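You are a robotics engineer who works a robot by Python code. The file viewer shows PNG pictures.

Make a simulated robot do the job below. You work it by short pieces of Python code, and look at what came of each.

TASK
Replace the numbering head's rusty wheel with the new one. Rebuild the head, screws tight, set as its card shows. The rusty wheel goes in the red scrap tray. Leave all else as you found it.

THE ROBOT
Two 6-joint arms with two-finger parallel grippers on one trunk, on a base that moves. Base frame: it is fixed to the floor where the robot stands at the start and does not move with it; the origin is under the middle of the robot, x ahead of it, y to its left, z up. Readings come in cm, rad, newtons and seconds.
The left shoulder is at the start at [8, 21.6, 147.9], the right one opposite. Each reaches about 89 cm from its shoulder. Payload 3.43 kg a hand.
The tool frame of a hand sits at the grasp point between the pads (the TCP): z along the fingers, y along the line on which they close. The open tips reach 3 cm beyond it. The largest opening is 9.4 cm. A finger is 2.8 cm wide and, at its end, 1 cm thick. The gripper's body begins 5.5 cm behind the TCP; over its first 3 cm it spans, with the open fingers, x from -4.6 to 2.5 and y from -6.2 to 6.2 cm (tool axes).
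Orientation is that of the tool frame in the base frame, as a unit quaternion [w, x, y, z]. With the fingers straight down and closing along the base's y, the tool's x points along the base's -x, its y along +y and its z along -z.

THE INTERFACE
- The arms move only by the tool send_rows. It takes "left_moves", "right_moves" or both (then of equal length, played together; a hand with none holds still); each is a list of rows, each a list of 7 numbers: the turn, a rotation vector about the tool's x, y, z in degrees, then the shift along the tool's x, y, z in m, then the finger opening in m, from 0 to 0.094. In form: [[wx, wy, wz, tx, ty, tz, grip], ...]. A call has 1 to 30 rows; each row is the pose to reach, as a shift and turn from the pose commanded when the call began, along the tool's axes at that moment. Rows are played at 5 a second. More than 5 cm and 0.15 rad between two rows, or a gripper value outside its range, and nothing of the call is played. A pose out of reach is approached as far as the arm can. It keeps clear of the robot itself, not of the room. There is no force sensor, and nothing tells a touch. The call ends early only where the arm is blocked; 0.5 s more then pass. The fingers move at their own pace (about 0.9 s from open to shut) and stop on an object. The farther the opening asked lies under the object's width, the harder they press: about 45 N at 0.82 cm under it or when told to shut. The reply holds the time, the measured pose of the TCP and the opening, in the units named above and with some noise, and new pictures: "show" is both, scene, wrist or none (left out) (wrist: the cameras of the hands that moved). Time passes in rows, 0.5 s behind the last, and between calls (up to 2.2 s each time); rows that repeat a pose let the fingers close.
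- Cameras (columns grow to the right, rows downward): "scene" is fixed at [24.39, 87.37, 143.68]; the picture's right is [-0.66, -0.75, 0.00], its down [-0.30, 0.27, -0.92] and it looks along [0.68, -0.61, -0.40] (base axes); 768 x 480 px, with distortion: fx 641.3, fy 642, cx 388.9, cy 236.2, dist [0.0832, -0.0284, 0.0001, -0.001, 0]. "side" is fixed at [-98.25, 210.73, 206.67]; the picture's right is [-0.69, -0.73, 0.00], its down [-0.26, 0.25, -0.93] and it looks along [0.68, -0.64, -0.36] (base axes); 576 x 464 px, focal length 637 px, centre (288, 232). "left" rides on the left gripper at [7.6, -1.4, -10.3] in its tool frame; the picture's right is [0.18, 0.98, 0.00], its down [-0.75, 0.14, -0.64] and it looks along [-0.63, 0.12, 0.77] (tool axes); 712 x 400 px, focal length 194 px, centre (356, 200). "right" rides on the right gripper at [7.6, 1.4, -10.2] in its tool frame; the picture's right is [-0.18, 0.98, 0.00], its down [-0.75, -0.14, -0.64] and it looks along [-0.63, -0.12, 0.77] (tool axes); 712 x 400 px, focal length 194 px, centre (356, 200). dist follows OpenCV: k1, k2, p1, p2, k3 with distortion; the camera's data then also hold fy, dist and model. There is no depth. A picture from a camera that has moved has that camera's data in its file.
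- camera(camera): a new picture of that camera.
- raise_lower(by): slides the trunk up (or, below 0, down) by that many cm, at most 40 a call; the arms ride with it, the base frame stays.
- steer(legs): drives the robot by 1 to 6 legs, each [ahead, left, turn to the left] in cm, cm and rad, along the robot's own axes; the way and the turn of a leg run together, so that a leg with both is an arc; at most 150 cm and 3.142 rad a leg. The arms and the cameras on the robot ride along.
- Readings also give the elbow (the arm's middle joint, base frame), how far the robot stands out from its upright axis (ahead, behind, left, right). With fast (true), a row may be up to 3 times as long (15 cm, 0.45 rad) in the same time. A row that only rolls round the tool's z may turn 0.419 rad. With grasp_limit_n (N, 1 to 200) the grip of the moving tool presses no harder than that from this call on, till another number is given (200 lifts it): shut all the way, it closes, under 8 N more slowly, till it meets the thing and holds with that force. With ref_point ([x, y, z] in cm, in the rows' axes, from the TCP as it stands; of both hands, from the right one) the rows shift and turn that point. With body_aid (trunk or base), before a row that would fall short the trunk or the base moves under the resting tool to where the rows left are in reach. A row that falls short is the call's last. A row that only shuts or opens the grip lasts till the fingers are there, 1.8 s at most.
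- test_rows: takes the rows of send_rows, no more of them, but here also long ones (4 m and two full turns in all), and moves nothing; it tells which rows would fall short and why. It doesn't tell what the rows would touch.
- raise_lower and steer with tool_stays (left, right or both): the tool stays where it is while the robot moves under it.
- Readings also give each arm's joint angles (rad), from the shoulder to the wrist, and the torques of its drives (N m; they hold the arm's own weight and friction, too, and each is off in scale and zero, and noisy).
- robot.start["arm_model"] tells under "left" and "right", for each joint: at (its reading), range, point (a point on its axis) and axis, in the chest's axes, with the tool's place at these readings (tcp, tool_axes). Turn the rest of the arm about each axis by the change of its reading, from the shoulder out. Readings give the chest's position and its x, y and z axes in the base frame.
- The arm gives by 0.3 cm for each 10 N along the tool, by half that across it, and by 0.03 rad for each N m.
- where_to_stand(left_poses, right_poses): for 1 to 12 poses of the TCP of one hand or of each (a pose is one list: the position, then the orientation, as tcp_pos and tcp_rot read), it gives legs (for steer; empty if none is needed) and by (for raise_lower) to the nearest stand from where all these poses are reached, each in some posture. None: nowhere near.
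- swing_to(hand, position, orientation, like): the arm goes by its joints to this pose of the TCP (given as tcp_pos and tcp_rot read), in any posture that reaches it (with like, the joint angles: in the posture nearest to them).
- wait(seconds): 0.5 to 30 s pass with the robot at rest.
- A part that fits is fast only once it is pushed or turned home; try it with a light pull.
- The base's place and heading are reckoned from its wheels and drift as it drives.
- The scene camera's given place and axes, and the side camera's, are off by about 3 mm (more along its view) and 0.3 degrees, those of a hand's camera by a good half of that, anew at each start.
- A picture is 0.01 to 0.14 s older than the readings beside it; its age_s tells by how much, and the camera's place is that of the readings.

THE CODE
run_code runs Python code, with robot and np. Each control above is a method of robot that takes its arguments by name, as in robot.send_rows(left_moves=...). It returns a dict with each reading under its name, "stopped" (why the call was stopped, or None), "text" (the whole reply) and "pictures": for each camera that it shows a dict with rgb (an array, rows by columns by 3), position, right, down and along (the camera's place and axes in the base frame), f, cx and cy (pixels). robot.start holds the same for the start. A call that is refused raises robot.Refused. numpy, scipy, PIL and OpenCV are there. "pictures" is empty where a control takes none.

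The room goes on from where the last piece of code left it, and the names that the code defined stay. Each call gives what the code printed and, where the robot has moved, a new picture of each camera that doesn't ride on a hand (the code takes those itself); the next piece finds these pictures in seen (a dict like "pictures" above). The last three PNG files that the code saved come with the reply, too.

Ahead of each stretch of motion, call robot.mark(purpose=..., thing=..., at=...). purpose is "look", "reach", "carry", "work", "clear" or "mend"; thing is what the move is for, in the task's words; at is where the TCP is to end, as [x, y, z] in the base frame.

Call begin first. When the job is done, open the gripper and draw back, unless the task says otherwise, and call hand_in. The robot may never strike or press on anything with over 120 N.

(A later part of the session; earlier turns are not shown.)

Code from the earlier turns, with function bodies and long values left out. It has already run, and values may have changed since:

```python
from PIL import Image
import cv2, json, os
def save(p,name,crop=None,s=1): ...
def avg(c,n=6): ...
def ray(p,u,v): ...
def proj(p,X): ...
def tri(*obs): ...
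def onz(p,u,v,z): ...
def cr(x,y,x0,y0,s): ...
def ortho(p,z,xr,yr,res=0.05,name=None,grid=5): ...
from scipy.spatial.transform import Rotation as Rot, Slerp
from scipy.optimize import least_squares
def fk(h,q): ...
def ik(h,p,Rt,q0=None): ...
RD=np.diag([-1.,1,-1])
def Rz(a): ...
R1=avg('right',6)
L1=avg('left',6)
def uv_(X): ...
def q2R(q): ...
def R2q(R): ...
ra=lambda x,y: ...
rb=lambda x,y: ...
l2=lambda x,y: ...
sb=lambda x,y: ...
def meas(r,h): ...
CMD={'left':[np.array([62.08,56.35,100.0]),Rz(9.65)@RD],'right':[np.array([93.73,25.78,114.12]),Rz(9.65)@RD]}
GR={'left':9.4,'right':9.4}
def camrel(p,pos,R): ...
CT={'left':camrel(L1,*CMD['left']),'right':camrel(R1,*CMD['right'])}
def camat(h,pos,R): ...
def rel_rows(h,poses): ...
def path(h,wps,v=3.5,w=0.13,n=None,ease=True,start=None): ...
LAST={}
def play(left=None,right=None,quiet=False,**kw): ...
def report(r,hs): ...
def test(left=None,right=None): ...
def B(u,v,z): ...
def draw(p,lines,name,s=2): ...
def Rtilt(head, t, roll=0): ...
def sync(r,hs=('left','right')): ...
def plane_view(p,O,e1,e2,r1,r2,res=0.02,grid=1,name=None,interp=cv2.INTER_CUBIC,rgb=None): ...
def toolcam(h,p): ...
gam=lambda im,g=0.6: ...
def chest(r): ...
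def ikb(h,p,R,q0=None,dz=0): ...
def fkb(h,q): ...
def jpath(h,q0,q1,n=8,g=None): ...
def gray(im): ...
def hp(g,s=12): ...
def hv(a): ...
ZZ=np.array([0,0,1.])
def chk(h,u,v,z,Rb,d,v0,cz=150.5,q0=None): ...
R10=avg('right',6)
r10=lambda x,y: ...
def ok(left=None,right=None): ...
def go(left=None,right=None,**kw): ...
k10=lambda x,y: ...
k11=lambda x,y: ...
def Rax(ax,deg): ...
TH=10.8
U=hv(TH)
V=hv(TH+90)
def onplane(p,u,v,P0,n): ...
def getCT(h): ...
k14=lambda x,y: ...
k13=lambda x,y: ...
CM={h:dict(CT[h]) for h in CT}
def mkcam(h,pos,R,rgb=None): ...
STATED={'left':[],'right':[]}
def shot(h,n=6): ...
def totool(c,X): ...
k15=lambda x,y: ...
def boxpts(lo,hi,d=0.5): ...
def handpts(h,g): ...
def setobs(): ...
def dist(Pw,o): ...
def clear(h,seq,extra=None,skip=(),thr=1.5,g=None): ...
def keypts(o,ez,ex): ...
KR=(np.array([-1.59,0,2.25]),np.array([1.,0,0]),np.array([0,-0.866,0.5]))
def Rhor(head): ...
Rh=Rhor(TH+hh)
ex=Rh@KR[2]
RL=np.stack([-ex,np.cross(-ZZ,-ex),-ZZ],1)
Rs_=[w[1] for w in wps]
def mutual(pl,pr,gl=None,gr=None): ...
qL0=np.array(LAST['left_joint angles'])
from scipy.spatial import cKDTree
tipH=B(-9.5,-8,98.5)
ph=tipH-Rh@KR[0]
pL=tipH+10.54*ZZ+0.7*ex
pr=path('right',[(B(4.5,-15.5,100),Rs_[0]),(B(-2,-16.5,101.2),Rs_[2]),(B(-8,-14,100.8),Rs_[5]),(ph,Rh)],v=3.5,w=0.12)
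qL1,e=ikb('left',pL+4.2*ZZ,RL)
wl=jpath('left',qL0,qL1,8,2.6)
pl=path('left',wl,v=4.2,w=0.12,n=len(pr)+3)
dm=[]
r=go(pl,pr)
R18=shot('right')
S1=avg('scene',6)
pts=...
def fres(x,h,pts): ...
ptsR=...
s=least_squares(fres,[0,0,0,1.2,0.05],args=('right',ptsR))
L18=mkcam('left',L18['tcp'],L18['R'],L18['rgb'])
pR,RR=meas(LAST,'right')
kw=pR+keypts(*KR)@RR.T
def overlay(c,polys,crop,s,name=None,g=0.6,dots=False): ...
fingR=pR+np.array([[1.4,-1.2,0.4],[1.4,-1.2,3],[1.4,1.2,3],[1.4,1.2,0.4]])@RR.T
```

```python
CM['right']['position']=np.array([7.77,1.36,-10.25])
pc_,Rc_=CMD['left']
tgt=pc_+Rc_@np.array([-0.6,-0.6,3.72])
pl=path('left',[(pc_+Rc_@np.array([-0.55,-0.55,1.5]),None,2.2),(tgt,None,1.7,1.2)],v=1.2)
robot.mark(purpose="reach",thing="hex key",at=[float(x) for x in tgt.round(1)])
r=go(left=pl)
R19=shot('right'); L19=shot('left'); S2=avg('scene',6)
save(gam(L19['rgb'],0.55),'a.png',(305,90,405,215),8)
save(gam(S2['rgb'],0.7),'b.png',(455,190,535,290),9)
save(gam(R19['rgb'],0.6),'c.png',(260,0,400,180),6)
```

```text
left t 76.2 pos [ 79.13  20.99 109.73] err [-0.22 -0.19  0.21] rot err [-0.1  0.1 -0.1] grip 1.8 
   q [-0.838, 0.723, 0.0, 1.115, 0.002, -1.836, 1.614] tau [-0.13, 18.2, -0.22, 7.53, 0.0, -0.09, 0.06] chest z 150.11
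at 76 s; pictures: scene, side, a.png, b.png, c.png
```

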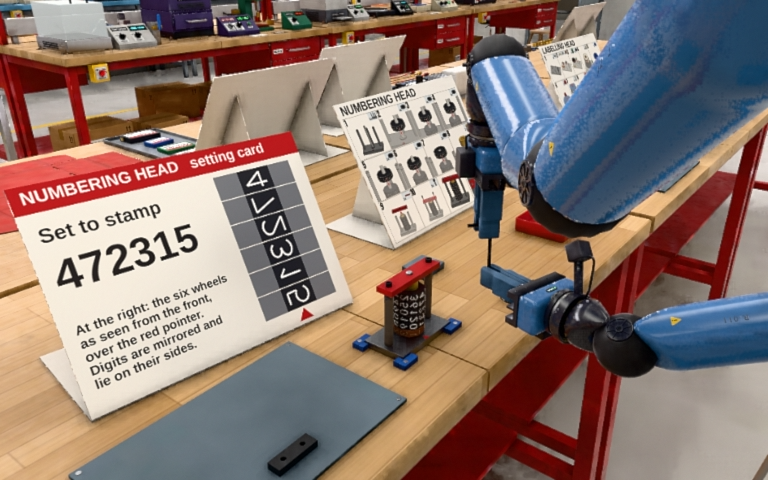

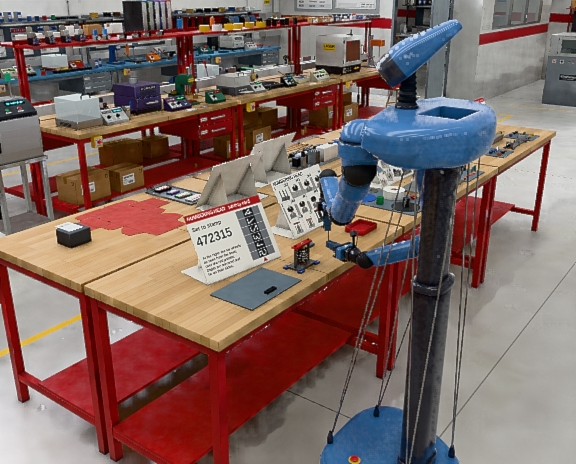

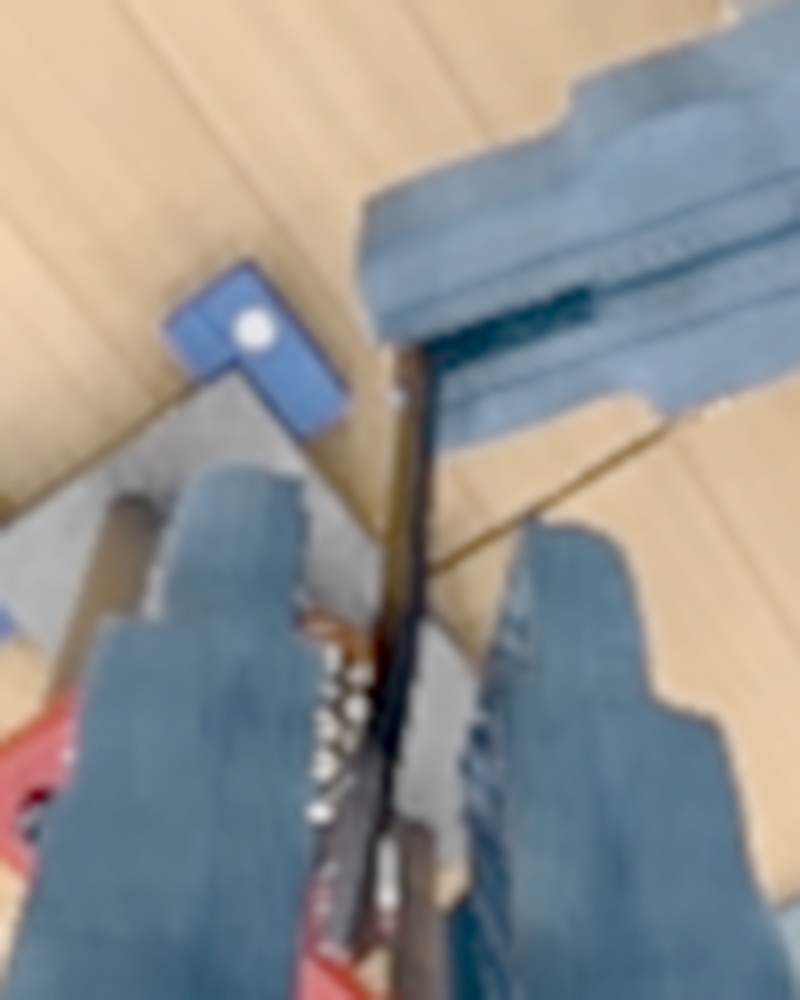

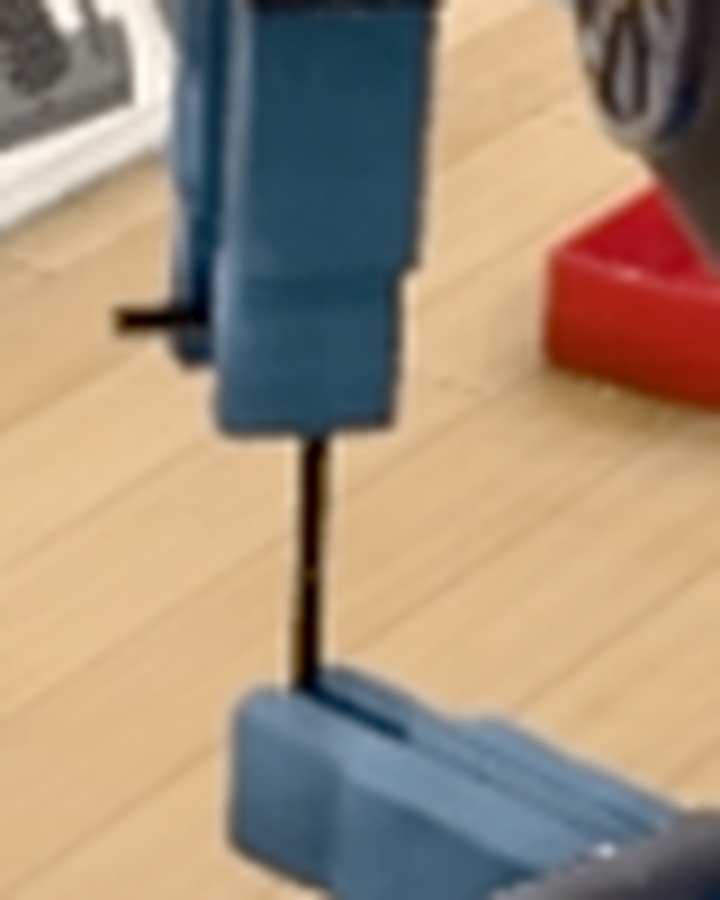

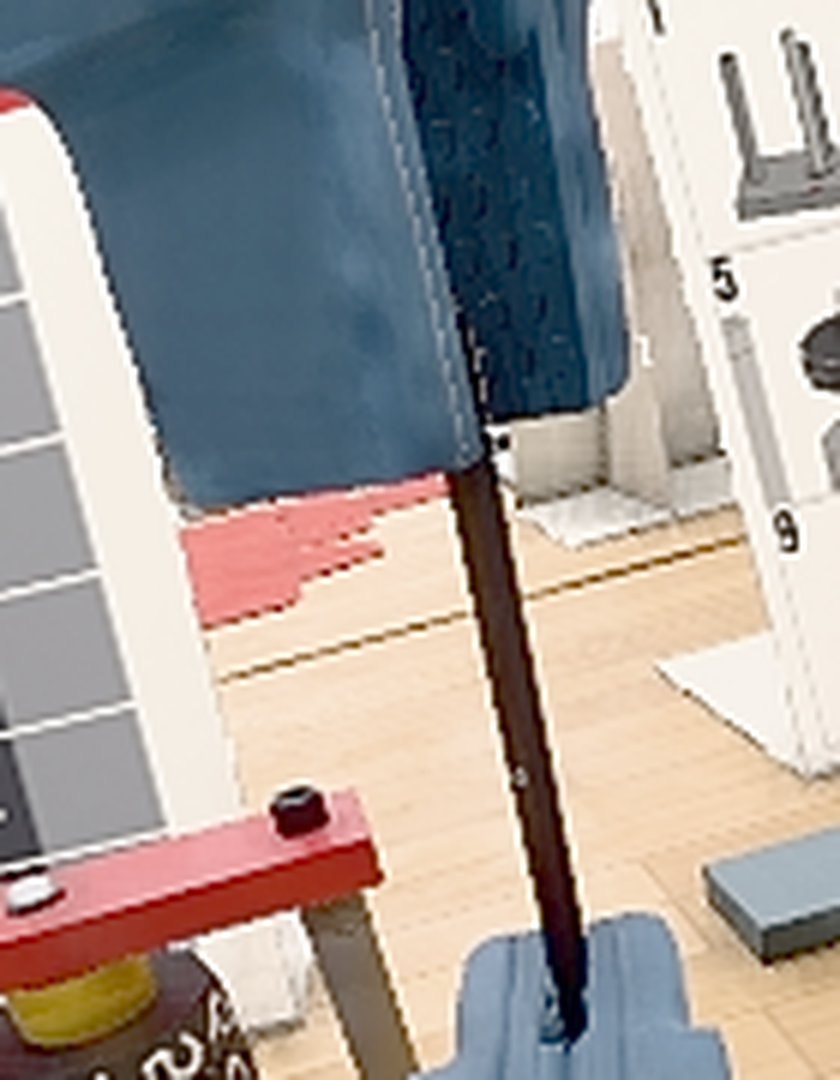

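```python
pc_,Rc_=CMD['left']; tgt=pc_+Rc_@np.array([-0.25,0,0.2])
r=go(left=[(tgt,Rc_,1.5),(tgt,Rc_,1.5),(tgt,Rc_,0)])
L20=shot('left',4); R20=shot('right',4)
HAND={'L':[x.copy() for x in CMD['left']],'R':[x.copy() for x in CMD['right']],'Lm':meas(LAST,'left'),'Rm':meas(LAST,'right')}
if LAST['left_gripper_width']>0.25:
    robot.mark(purpose="clear",thing="hex key",at=[float(x) for x in CMD['right'][0].round(1)])
    r=go(right=[(CMD['right'][0],CMD['right'][1],2.0)])
    print(r['left_gripper_width'])
L21=shot('left'); R21=shot('right'); S3=avg('scene',6)
save(gam(L21['rgb'],0.55),'a.png',(305,90,405,215),8)
save(gam(S3['rgb'],0.7),'b.png',(455,190,535,290),9)
save(gam(R21['rgb'],0.6),'c.png',(260,30,400,210),6)
```

```text
left t 77.5 pos [ 79.22  21.35 109.47] err [-0.27 -0.04  0.15] rot err [ 0.1  0.6 -0.3] grip 0.43 
   q [-0.833, 0.73, 0.0, 1.096, 0.003, -1.833, 1.607] tau [0.54, 20.76, -0.15, 7.76, -0.08, 0.47, 0.06] chest z 150.11
right t 78.3 pos [ 75.91  20.85 100.16] err [0.03 0.24 0.07] rot err [-0.2  0.1 -0.2] grip 1.99 
   q [-0.337, -0.408, 0.0, 1.602, -2.056, -0.705, -0.969] tau [0.02, 0.49, -0.43, 5.96, -0.79, -0.48, -0.14] chest z 150.11
0.42
at 78 s; pictures: scene, side, a.png, b.png, c.png
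```

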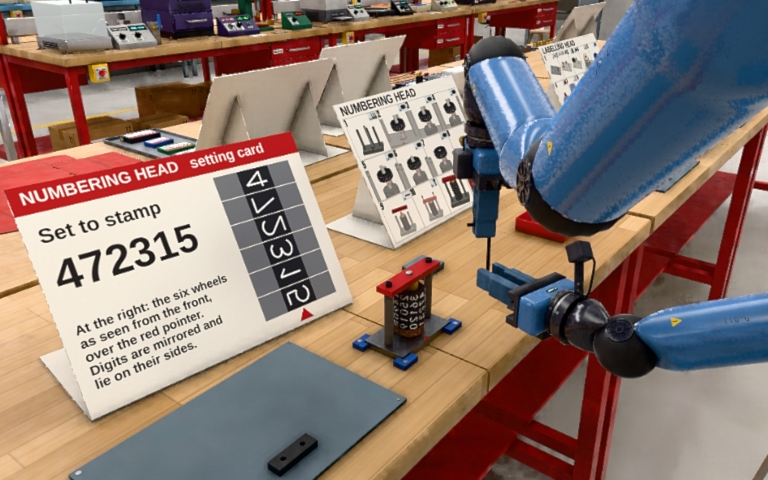

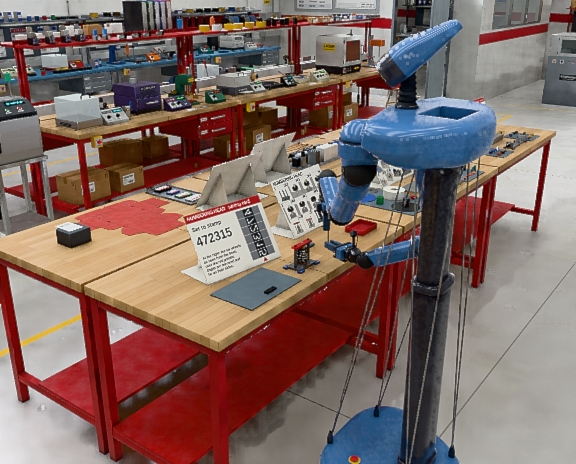

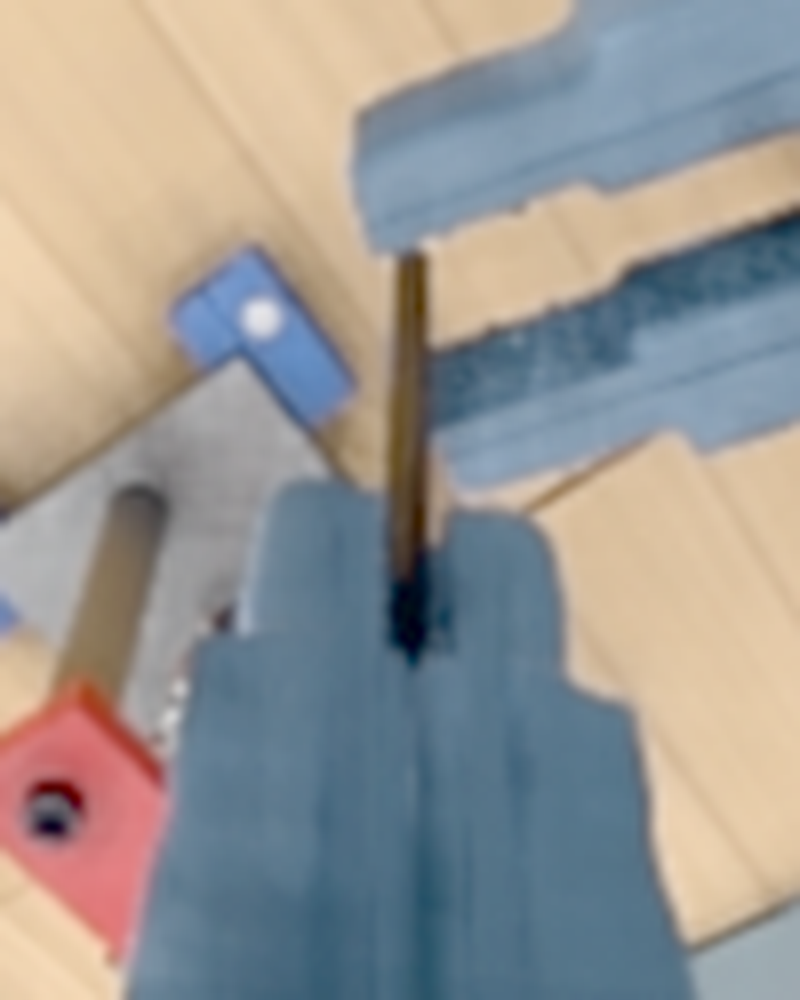

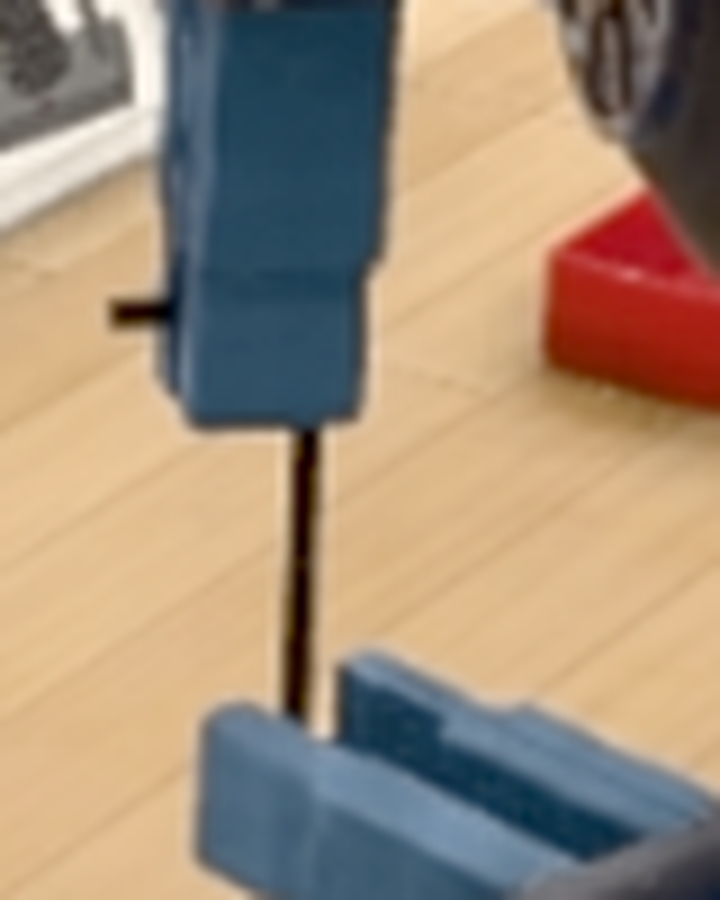

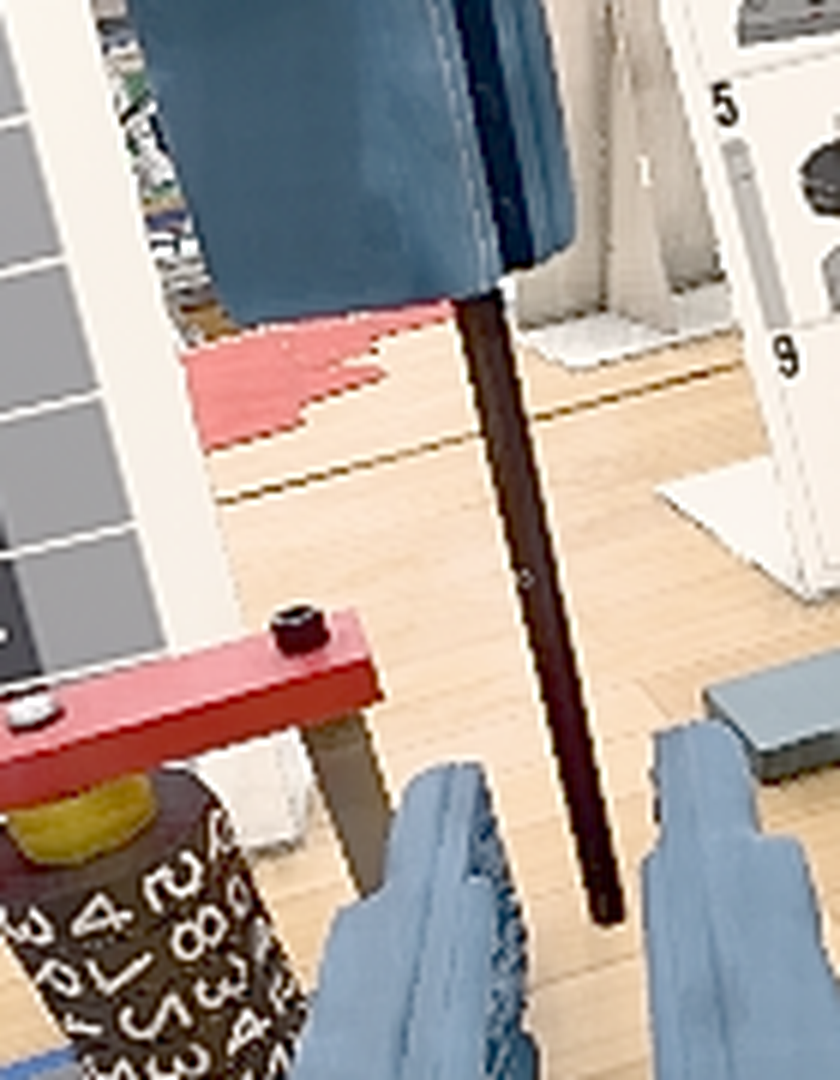

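```python
l21=lambda x,y:(L21,*cr(x,y,305,90,8)); r21=lambda x,y:(R21,*cr(x,y,260,30,6))
r10c=mkcam('right',np.array([84.13,19.03,110.01]),None or Rtilt(0,0),None)
print('scrR',tri(l21(52,820),r21(298,616)),tri(l21(52,820),r21(298,616),r10(1024,108)))
print('scrL',tri((L18,*cr(704,438,0,0,2)),(R18,*cr(434,318,0,0,2))),tri((L18,*cr(704,438,0,0,2)),(R18,*cr(434,318,0,0,2)),r10(265,160)))
print('shaft',tri(r21(34,707),r10(648,158),(L18,*cr(300,997,305,100,10))))
# key: planes from left and right views
def lineplane(o1,o2):
    c,d1=ray(*o1); _,d2=ray(*o2); n=np.cross(d1,d2); return c,n/np.linalg.norm(n)
pa=lineplane(l21(412,260),l21(408,540)); pb=lineplane(r21(482,310),r21(605,910))
tipK=onplane(*r21(607,920),*pa); topK=onplane(*r21(482,310),*pa)
print(tipK,topK,totool(L21,tipK),totool(L21,topK))
print('left finger tip corners seen from right cam', [totool(L21,onplane(*r21(*px),L21['tcp']+3*L21['R'][:,2],L21['R'][:,2])) for px in [(228,327),(502,292)]])
ims=[np.array(Image.fromarray(gam(R21['rgb'],0.5)).crop((x-12,y-12,x+12,y+12)).resize((600,600),Image.BICUBIC)) for x,y in [(217,160),(310,134)]]
ims2=[np.array(Image.fromarray(gam(R1['rgb'],0.4)).crop((x-12,y-12,x+12,y+12)).resize((600,600),Image.BICUBIC)) for x,y in [(458,10),(346,36)]]
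Image.fromarray(np.vstack([np.hstack(ims),np.hstack(ims2)])).save('a.png')
```

```text
scrR (array([ 86.61,  25.02, 101.17]), [0.04, 0.04]) (array([ 86.69,  25.09, 101.33]), [0.23, 0.17, 0.38])
scrL (array([ 84.72,  34.49, 101.29]), [0.14, 0.14]) (array([ 84.74,  34.51, 101.46]), [0.26, 0.14, 0.3])
shaft (array([ 85.6 ,  29.84, 101.12]), [0.18, 0.31, 0.16])
[78.84 20.59 98.82] [ 78.9   20.58 106.16] [ 0.73  0.08 10.7 ] [0.73 0.04 3.36]
left finger tip corners seen from right cam [array([-1.16,  1.56,  3.  ]), array([2.1 , 1.61, 3.  ])]
at 78 s; pictures: a.png
```

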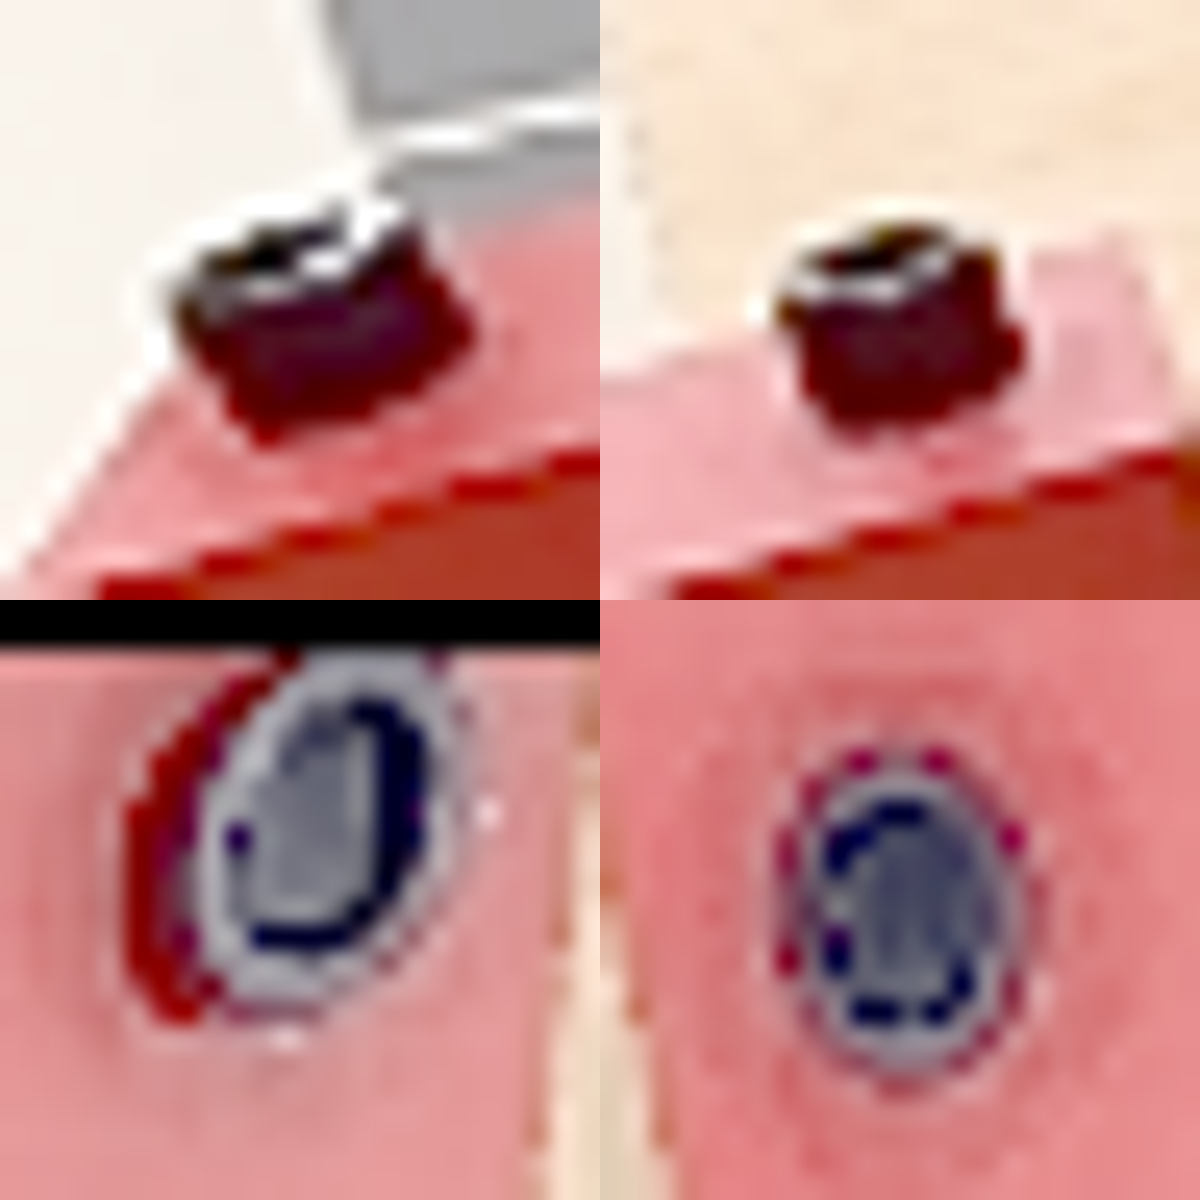

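```python
def socket_view(c,uv,z,name=None,g=0.5,R=0.8):
    X=onz(c,*uv,z); cc=dict(c); 
    im=plane_view(cc,X,-V,-U,(-R,R),(-R,R),2*R/500,grid=0,rgb=gam(c['rgb'],g))
    return im,X
def hexharm(c,X,ch=1,rs=(0.26,0.30,0.34,0.38)):
    a=np.radians(np.arange(0,360,5)); out=[]
    img=c['rgb'][...,ch].astype(np.float32)
    for r_ in rs:
        Pw=X+r_*(np.cos(a)[:,None]*U+np.sin(a)[:,None]*V); uv=proj(c,Pw).astype(np.float32)
        val=cv2.remap(img,uv[None,:,0],uv[None,:,1],cv2.INTER_CUBIC)[0]
        h6=(val*np.exp(6j*a)).mean()*2
        out.append((r_,round(float(val.mean())),round(float(abs(h6)),1),round(float(np.degrees(np.angle(h6))/6%60))))
    return out
views=[(R1,(346-12+902/25-24-.5,36-12+(915-600)/25-.5),101.45),(R1,(458-12+325/25-.5,10-12+(820-600)/25-.5),101.45),(L21,cr(50,820,305,90,8),101.25),(R10,r10(1024,108)[1:],101.4),(R10,r10(265,160)[1:],101.4),(L18,cr(704,438,0,0,2),101.25)]
ims=[]
for c,uv,z in views:
    im,X=socket_view(c,uv,z); ims.append(im); print(hexharm(c,X))
Image.fromarray(np.vstack([np.hstack(ims[:3]),np.hstack(ims[3:])])).save('a.png')
```

```text
[(0.26, 7, 5.9, 11), (0.3, 11, 5.8, 55), (0.34, 29, 7.7, 50), (0.38, 31, 1.5, 47)]
[(0.26, 16, 6.0, 58), (0.3, 24, 6.3, 56), (0.34, 52, 0.9, 57), (0.38, 64, 2.5, 12)]
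[(0.26, 31, 0.2, 40), (0.3, 37, 0.4, 50), (0.34, 41, 0.5, 47), (0.38, 43, 0.8, 39)]
[(0.26, 13, 3.3, 17), (0.3, 33, 0.7, 60), (0.34, 54, 1.4, 52), (0.38, 67, 2.6, 58)]
[(0.26, 21, 3.1, 30), (0.3, 35, 4.1, 36), (0.34, 47, 3.5, 30), (0.38, 49, 3.5, 15)]
[(0.26, 20, 0.2, 40), (0.3, 17, 0.6, 52), (0.34, 16, 1.0, 53), (0.38, 17, 1.1, 54)]
at 78 s; pictures: a.png
```

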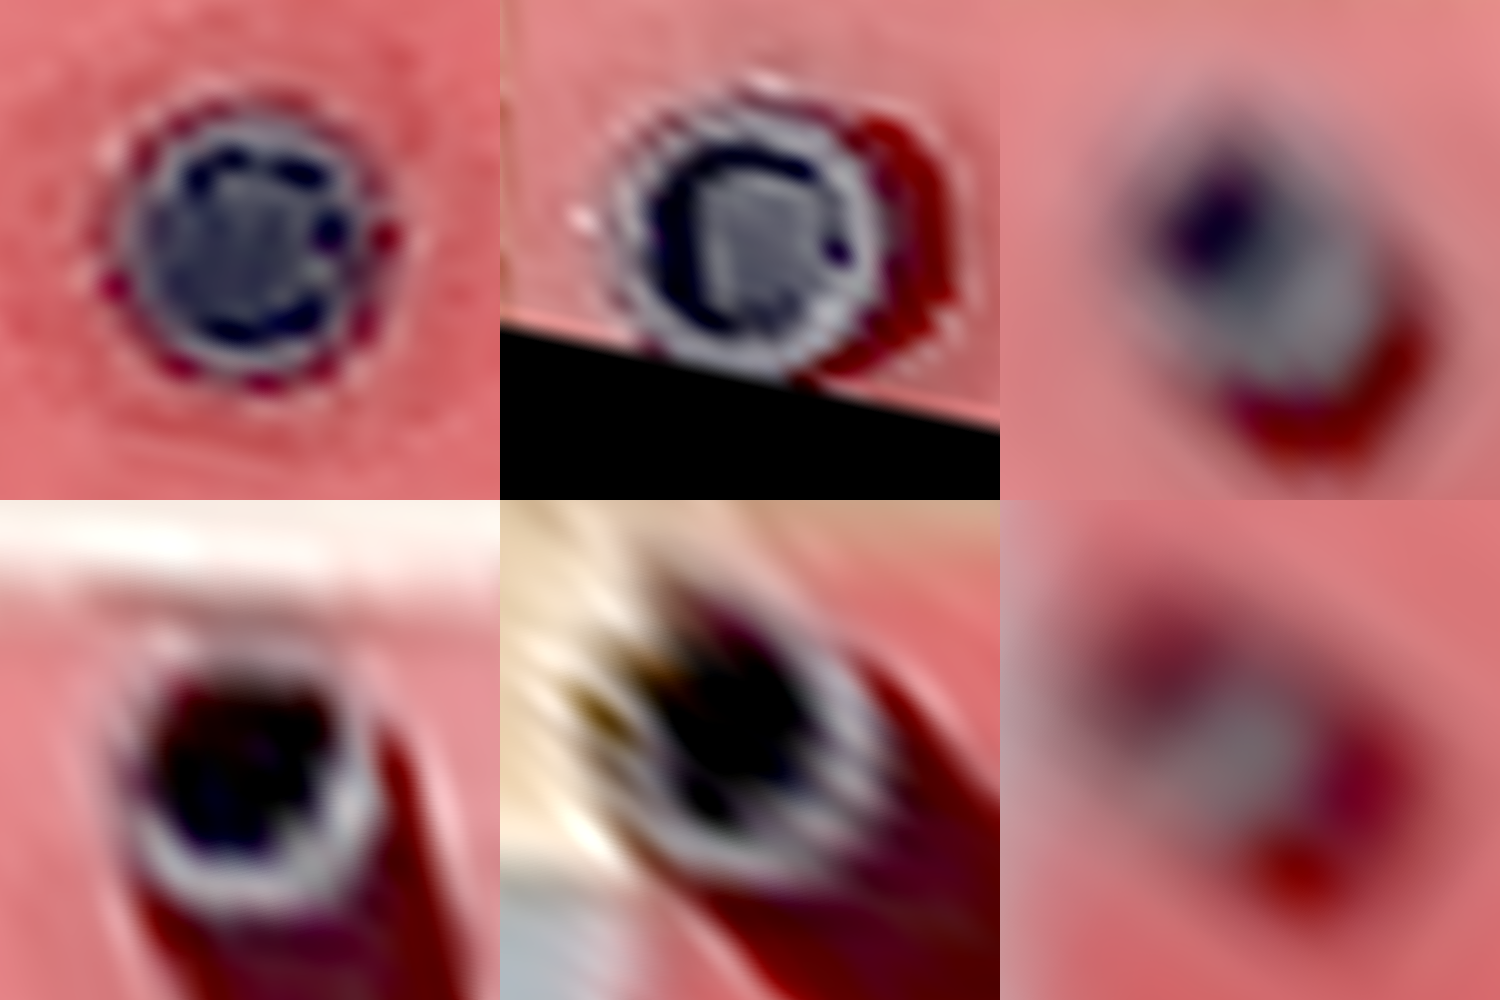

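```python
TIP=np.array([0.73,0.06,10.7])
def RY(yaw): return Rz(TH+yaw)@RD
def tippath(wps,**kw):
    p,R=CMD['left']; seq=path('left',wps,start=(p+R@TIP,R,GR['left']),**kw)
    return [(q-R_@TIP,R_,g) for q,R_,g in seq]
SR=np.array([86.63,25.04,101.25]); SL=np.array([84.74,34.52,101.3])
H0=np.array([85.68,29.78,0]); 
errL=np.mean([[-0.22,0.06,0.05],[-0.22,-0.19,0.21],[-0.27,-0.04,0.15]],0); CMD['left'][0]=CMD['left'][0]+errL
t0=CMD['left'][0]+CMD['left'][1]@TIP; print(t0)
pl=tippath([(t0+1.6*hv(TH-15)+1.5*ZZ,RY(38)),(0.5*(t0+SR)*[1,1,0]+102.6*ZZ+0.6*hv(TH-15),RY(10)),(SR+1.2*ZZ,RY(-28)),(SR+0.8*ZZ,RY(-35))],v=2,w=0.135)
print(len(pl)); clear('left',pl,np.array([TIP-[0,0,t] for t in np.linspace(0,8,10)]),thr=2)
robot.mark(purpose="carry",thing="hex key to the right screw",at=[float(x) for x in pl[-1][0].round(1)])
r=go(left=pl)
def look3(n=6): return shot('left',n),shot('right',n),avg('scene',n)
def tile(cs,centers,half=20,s=14,g=0.6,name='a.png'):
    ims=[]
    for c,uv in zip(cs,centers):
        x,y=np.round(uv).astype(int); ims.append(np.array(Image.fromarray(gam(c['rgb'],g)).crop((x-half,y-half,x+half,y+half)).resize((2*half*s,)*2,Image.BICUBIC))); print('crop origin',x-half,y-half,'scale',s)
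    Image.fromarray(np.hstack(ims)).save(name)
V1=look3()
tile(V1,[proj(V1[0],SR+0.4*ZZ),proj(V1[1],SR+0.4*ZZ),(428,256)])
```

```text
[78.79818295 20.75956962 98.75666667]
13
clearance left {('load', 'plate'): (0.55, 12)}
left t 81.3 pos [ 87.31  24.51 112.83] err [ 0.04 -0.18  0.08] rot err [ 0.2  0.1 -0.1] grip 0.42 
   q [-0.716, 0.941, 0.0, 0.792, -0.002, -1.737, 0.094] tau [-0.19, 21.39, -0.06, 7.33, -0.05, -0.02, 0.02] chest z 150.11
crop origin 337 102 scale 14
crop origin 288 108 scale 14
crop origin 408 236 scale 14
at 81 s; pictures: scene, side, a.png
```

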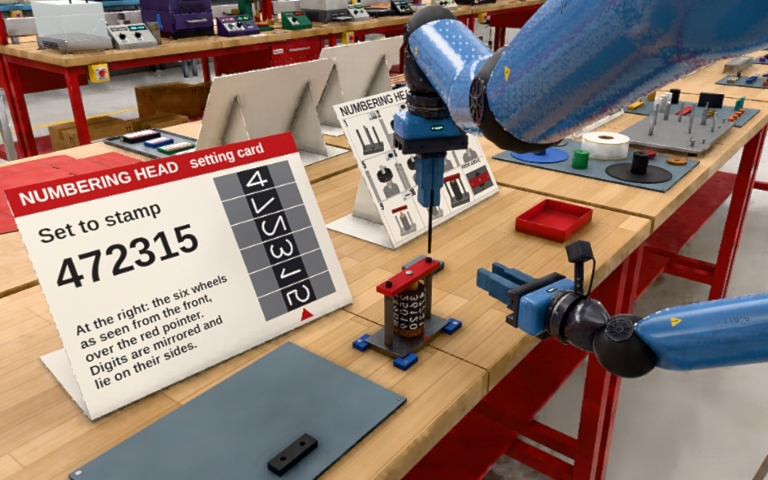

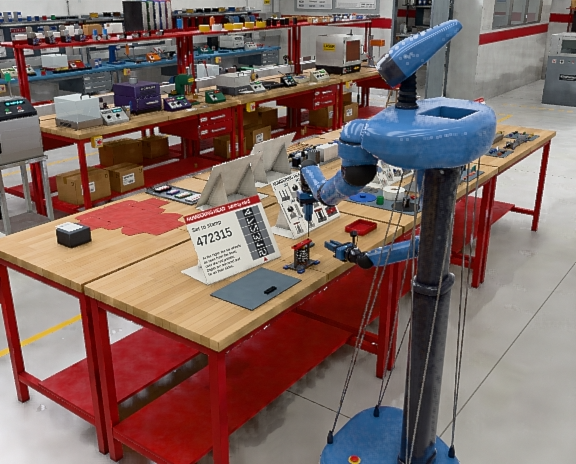

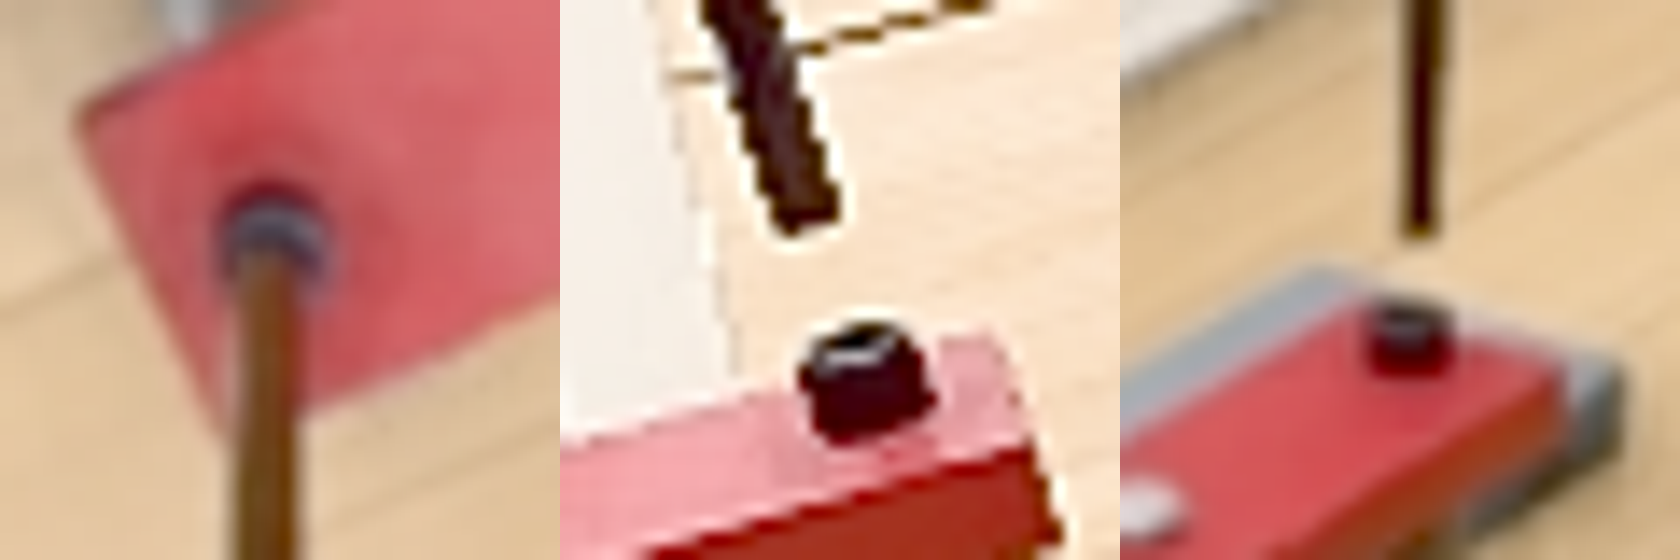

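```python
def rectv(c,X,zr,w=1.0,res=0.02,ch=0):
    d=np.array(X)-c['position']; d[2]=0; d/=np.linalg.norm(d); e=np.cross(d,ZZ)   # e: to the right as seen from the camera
    xs=np.arange(-w,w+1e-9,res); zs=np.arange(zr[0],zr[1]+1e-9,0.05)
    Pw=np.array(X)+xs[None,:,None]*e+zs[:,None,None]*ZZ
    uv=proj(c,Pw.reshape(-1,3)).reshape(len(zs),len(xs),2).astype(np.float32)
    img=c['rgb'][...,ch].astype(np.float32)
    return cv2.remap(img,uv[...,0],uv[...,1],cv2.INTER_LINEAR),xs,zs,e
def stripe(row,xs,hw,c0=0,search=0.35):
    # centre of a dark stripe of half width about hw: mean of the half-level crossings
    best=None
    cs=np.arange(c0-search,c0+search,0.02)
    sc=[np.interp(c+np.linspace(-hw,hw,9)*0.8,xs,row).mean() for c in cs]; c=cs[int(np.argmin(sc))]
    ed=[]
    for s in (-1,1):
        t=np.arange(0,hw+0.36,0.01); v=np.interp(c+s*t,xs,row)
        lo=np.median(v[t<hw*0.7]); hi=np.median(v[t>hw+0.2]); th=0.5*(lo+hi)
        if hi-lo<25: return None
        k=np.where((v[:-1]<th)&(v[1:]>=th)&(t[:-1]>hw*0.55))[0]
        if len(k)==0: return None
        k=k[0]; ed.append(c+s*(t[k]+0.01*(th-v[k])/(v[k+1]-v[k])))
    return 0.5*(ed[0]+ed[1]),ed[1]-ed[0]
def axis_fit(c,X,zr,hw,deg=1,ch=0,c0=0,search=0.35):
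    im,xs,zs,e=rectv(c,X,zr,1.4,ch=ch); o=[(z,*s) for z,row in zip(zs,im) for s in [stripe(row,xs,hw,c0,search)] if s]
    if len(o)<2: return None
    o=np.array(o)
    m=np.abs(o[:,2]-np.median(o[:,2]))<0.1
    for it in range(2):
        pf=np.polyfit(o[m,0],o[m,1],deg); m&=np.abs(np.polyval(pf,o[:,0])-o[:,1])<0.07
    return dict(x0=pf[-1],slope=pf[0] if deg else 0,w=np.median(o[m,2]),n=int(m.sum()),e=e)
def regcam(c,X,uv):
    c=dict(c); o,d=ray(c,*uv); t=(np.array(X)-o)@d; c['position']=np.array(X)-t*d; return c
SCN_SR=cr(1408-1120,322,408,236,14)
def offset(views,X,scn_uv,gap=0.8,verbose=True,zk=4.0):
    A=[];b=[]
    for nm,c in zip(('L','R','S'),views):
        if c is None: continue
        if nm=='S': c=regcam(c,X,scn_uv)
        k=axis_fit(c,X,(gap+(1.6 if nm=='L' else 0.3),gap+zk),0.27); s=axis_fit(c,X,(-0.55,-0.05) if nm=='L' else (-0.45,-0.2),0.48,0)
        if k is None or s is None: print(nm,'failed',k,s); continue
        kx=k['x0']+k['slope']*gap
        if verbose: print(nm,'key %.3f slope %.1f deg w %.2f n %d | screw %.3f w %.2f n %d | off %.3f along'%(kx,np.degrees(k['slope']),k['w'],k['n'],s['x0'],s['w'],s['n'],kx-s['x0']),k['e'][:2].round(2))
        A.append(k['e'][:2]); b.append(kx-s['x0'])
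    d=np.linalg.lstsq(np.array(A),np.array(b),rcond=None)[0]
    print('key - screw',d.round(3),'resid',(np.array(A)@d-b).round(3)); return np.r_[d,0]
d=offset(V1,SR,SCN_SR)
def rectshow(views,X,scn_uv,name='a.png',zr=(-1.2,2.0)):
    ims=[]
    for nm,c in zip('LRS',views):
        if c is None: continue
        if nm=='S': c=regcam(c,X,scn_uv)
        d=np.array(X)-c['position']; d[2]=0; d/=np.linalg.norm(d)
        ims.append(plane_view(c,X,np.cross(d,ZZ),-ZZ,(-1.25,1.25),(-zr[1],-zr[0]),0.005,grid=0.5,rgb=gam(c['rgb'],0.6)))
    Image.fromarray(np.hstack(ims)).save(name)
rectshow(V1,SR,SCN_SR)
```

```text
L key 0.087 slope 1.1 deg w 0.48 n 49 | screw 0.094 w 0.92 n 11 | off -0.007 along [-0.21 -0.98]
R key -0.083 slope 0.8 deg w 0.51 n 74 | screw -0.084 w 0.92 n 6 | off 0.001 along [ 0.22 -0.98]
S key 0.088 slope 0.2 deg w 0.50 n 75 | screw 0.014 w 0.93 n 6 | off 0.075 along [-0.71 -0.7 ]
key - screw [-0.084 -0.002] resid [ 0.027 -0.017 -0.013]
at 81 s; pictures: a.png
```

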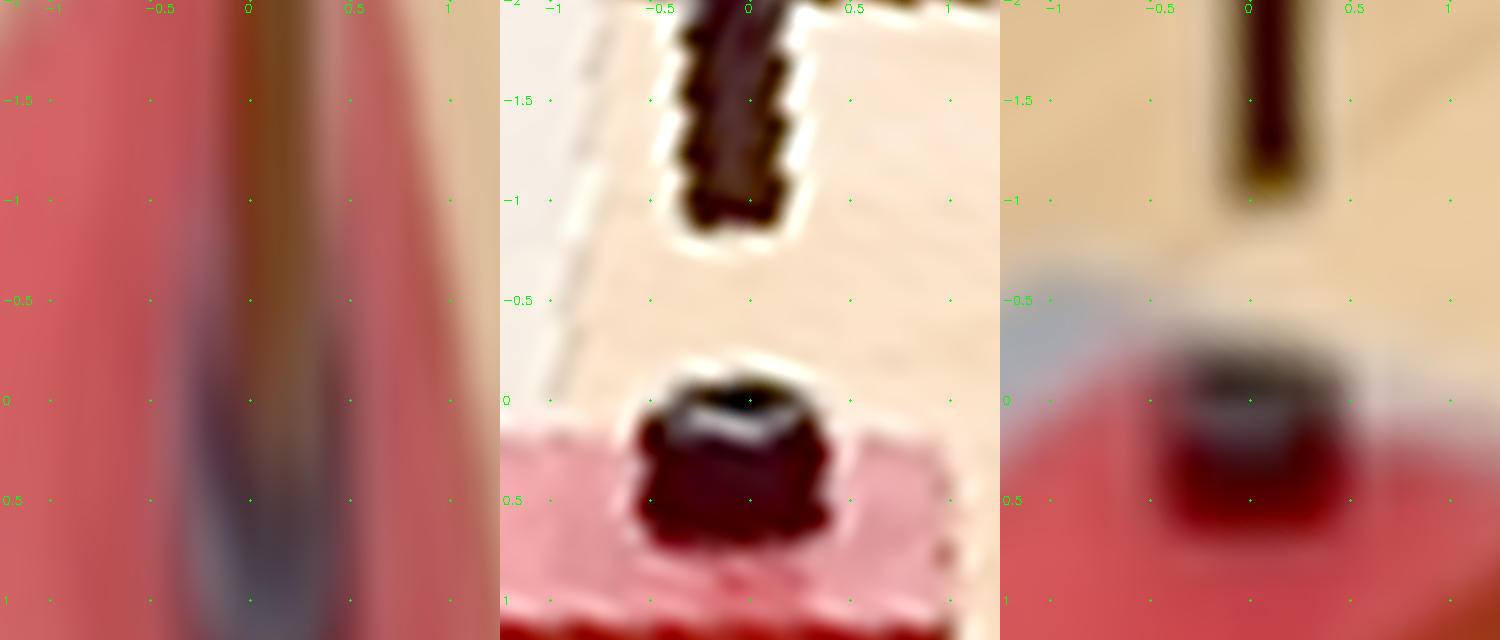

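```python
def nudge(h,d,n=2,g=None,R=None,hold=0,**kw):
    p,R0_=CMD[h]; R1_=R0_ if R is None else R; g=GR[h] if g is None else g; sl=Slerp([0,1],Rot.from_matrix([R0_,R1_]))
    seq=[(p+np.array(d)*s,sl(s).as_matrix(),GR[h]+(g-GR[h])*s) for s in np.linspace(0,1,n+1)[1:]]
    return go(**{h:seq+[seq[-1]]*hold},**kw)
robot.mark(purpose="work",thing="right screw",at=[float(x) for x in (CMD['left'][0]+[0.09,0,-1.25]).round(1)])
r=nudge('left',[0.09,0,-0.72],3)
V2=look3(); d=offset(V2,SR,SCN_SR,gap=0.25); rectshow(V2,SR,SCN_SR)
```

```text
left t 82.1 pos [ 87.5  24.7 112.2] err [0.14 0.01 0.17] rot err [ 0.2  0.2 -0. ] grip 0.42 
   q [-0.714, 0.946, 0.0, 0.763, -0.002, -1.712, 0.094] tau [0.33, 21.18, -0.03, 7.53, 0.01, -0.14, 0.01] chest z 150.11
L key -0.148 slope 1.5 deg w 0.47 n 49 | screw 0.003 w 0.92 n 11 | off -0.151 along [-0.24 -0.97]
R key -0.125 slope 1.1 deg w 0.51 n 74 | screw -0.086 w 0.93 n 6 | off -0.039 along [ 0.22 -0.98]
S key -0.031 slope -0.1 deg w 0.48 n 75 | screw 0.019 w 0.92 n 6 | off -0.050 along [-0.71 -0.7 ]
key - screw [0.032 0.085] resid [ 0.061 -0.037 -0.032]
at 82 s; pictures: scene, side, a.png
```

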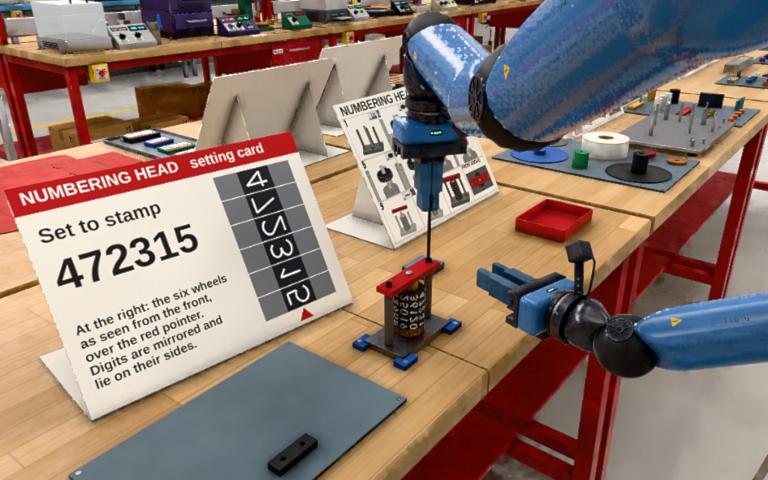

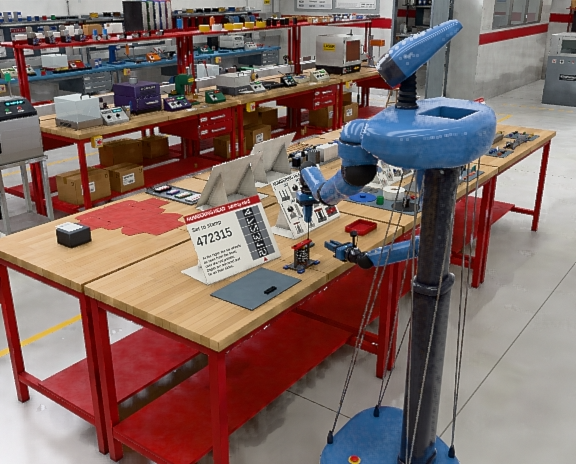

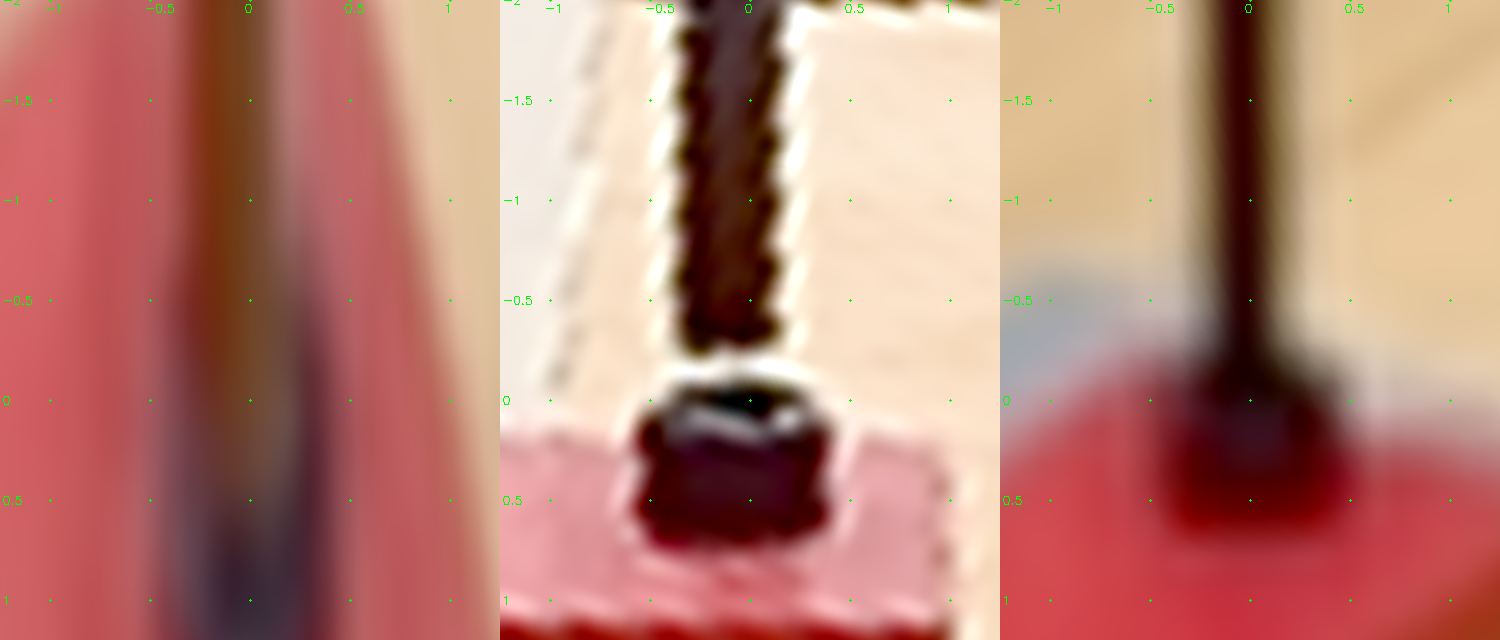

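```python
def shift(a,b,box):
    x0,y0,x1,y1=box; A=cv2.GaussianBlur(gray(a['rgb']),(0,0),0.8); Bm=cv2.GaussianBlur(gray(b['rgb']),(0,0),0.8)
    m=25; X0,Y0=max(x0-m,0),max(y0-m,0)
    res=cv2.matchTemplate(Bm[Y0:y1+m,X0:x1+m],A[y0:y1,x0:x1],cv2.TM_CCOEFF_NORMED); _,mx,_,loc=cv2.minMaxLoc(res)
    Wm=np.array([[1,0,X0+loc[0]],[0,1,Y0+loc[1]]],np.float32)
    try: _,Wm=cv2.findTransformECC(A[y0:y1,x0:x1],Bm,Wm,cv2.MOTION_TRANSLATION,(3,60,1e-5),None,1)
    except Exception as e: pass
    return np.array([Wm[0,2]-x0,Wm[1,2]-y0]).round(2),round(mx,2)
r=nudge('left',[-0.02,-0.045,-0.72],3)
V3=look3(); rectshow(V3,SR,SCN_SR)
SB=(398,118,462,160)
print('scene hand shift px',shift(V1[2],V2[2],SB),shift(V2[2],V3[2],SB), 'px per cm',(proj(S3,SR+18*ZZ)-proj(S3,SR+19*ZZ)))
print('head shift',shift(V1[2],V3[2],(376,270,420,300)))
```

```text
left t 83.1 pos [ 87.59  24.51 111.78] err [ 0.25 -0.13  0.47] rot err [0.3 0.3 0.1] grip 0.42 
   q [-0.716, 0.96, 0.0, 0.719, -0.003, -1.688, 0.096] tau [-0.07, 17.42, -0.02, 4.96, 0.2, 0.43, 0.08] chest z 150.18
scene hand shift px (array([-0.49,  4.45], dtype=float32), 0.92) (array([0.68, 2.18], dtype=float32), 0.96) px per cm [-0.17968149  6.99164081]
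head shift (array([-0.06, -0.03], dtype=float32), 1.0)
at 83 s; pictures: scene, side, a.png
```

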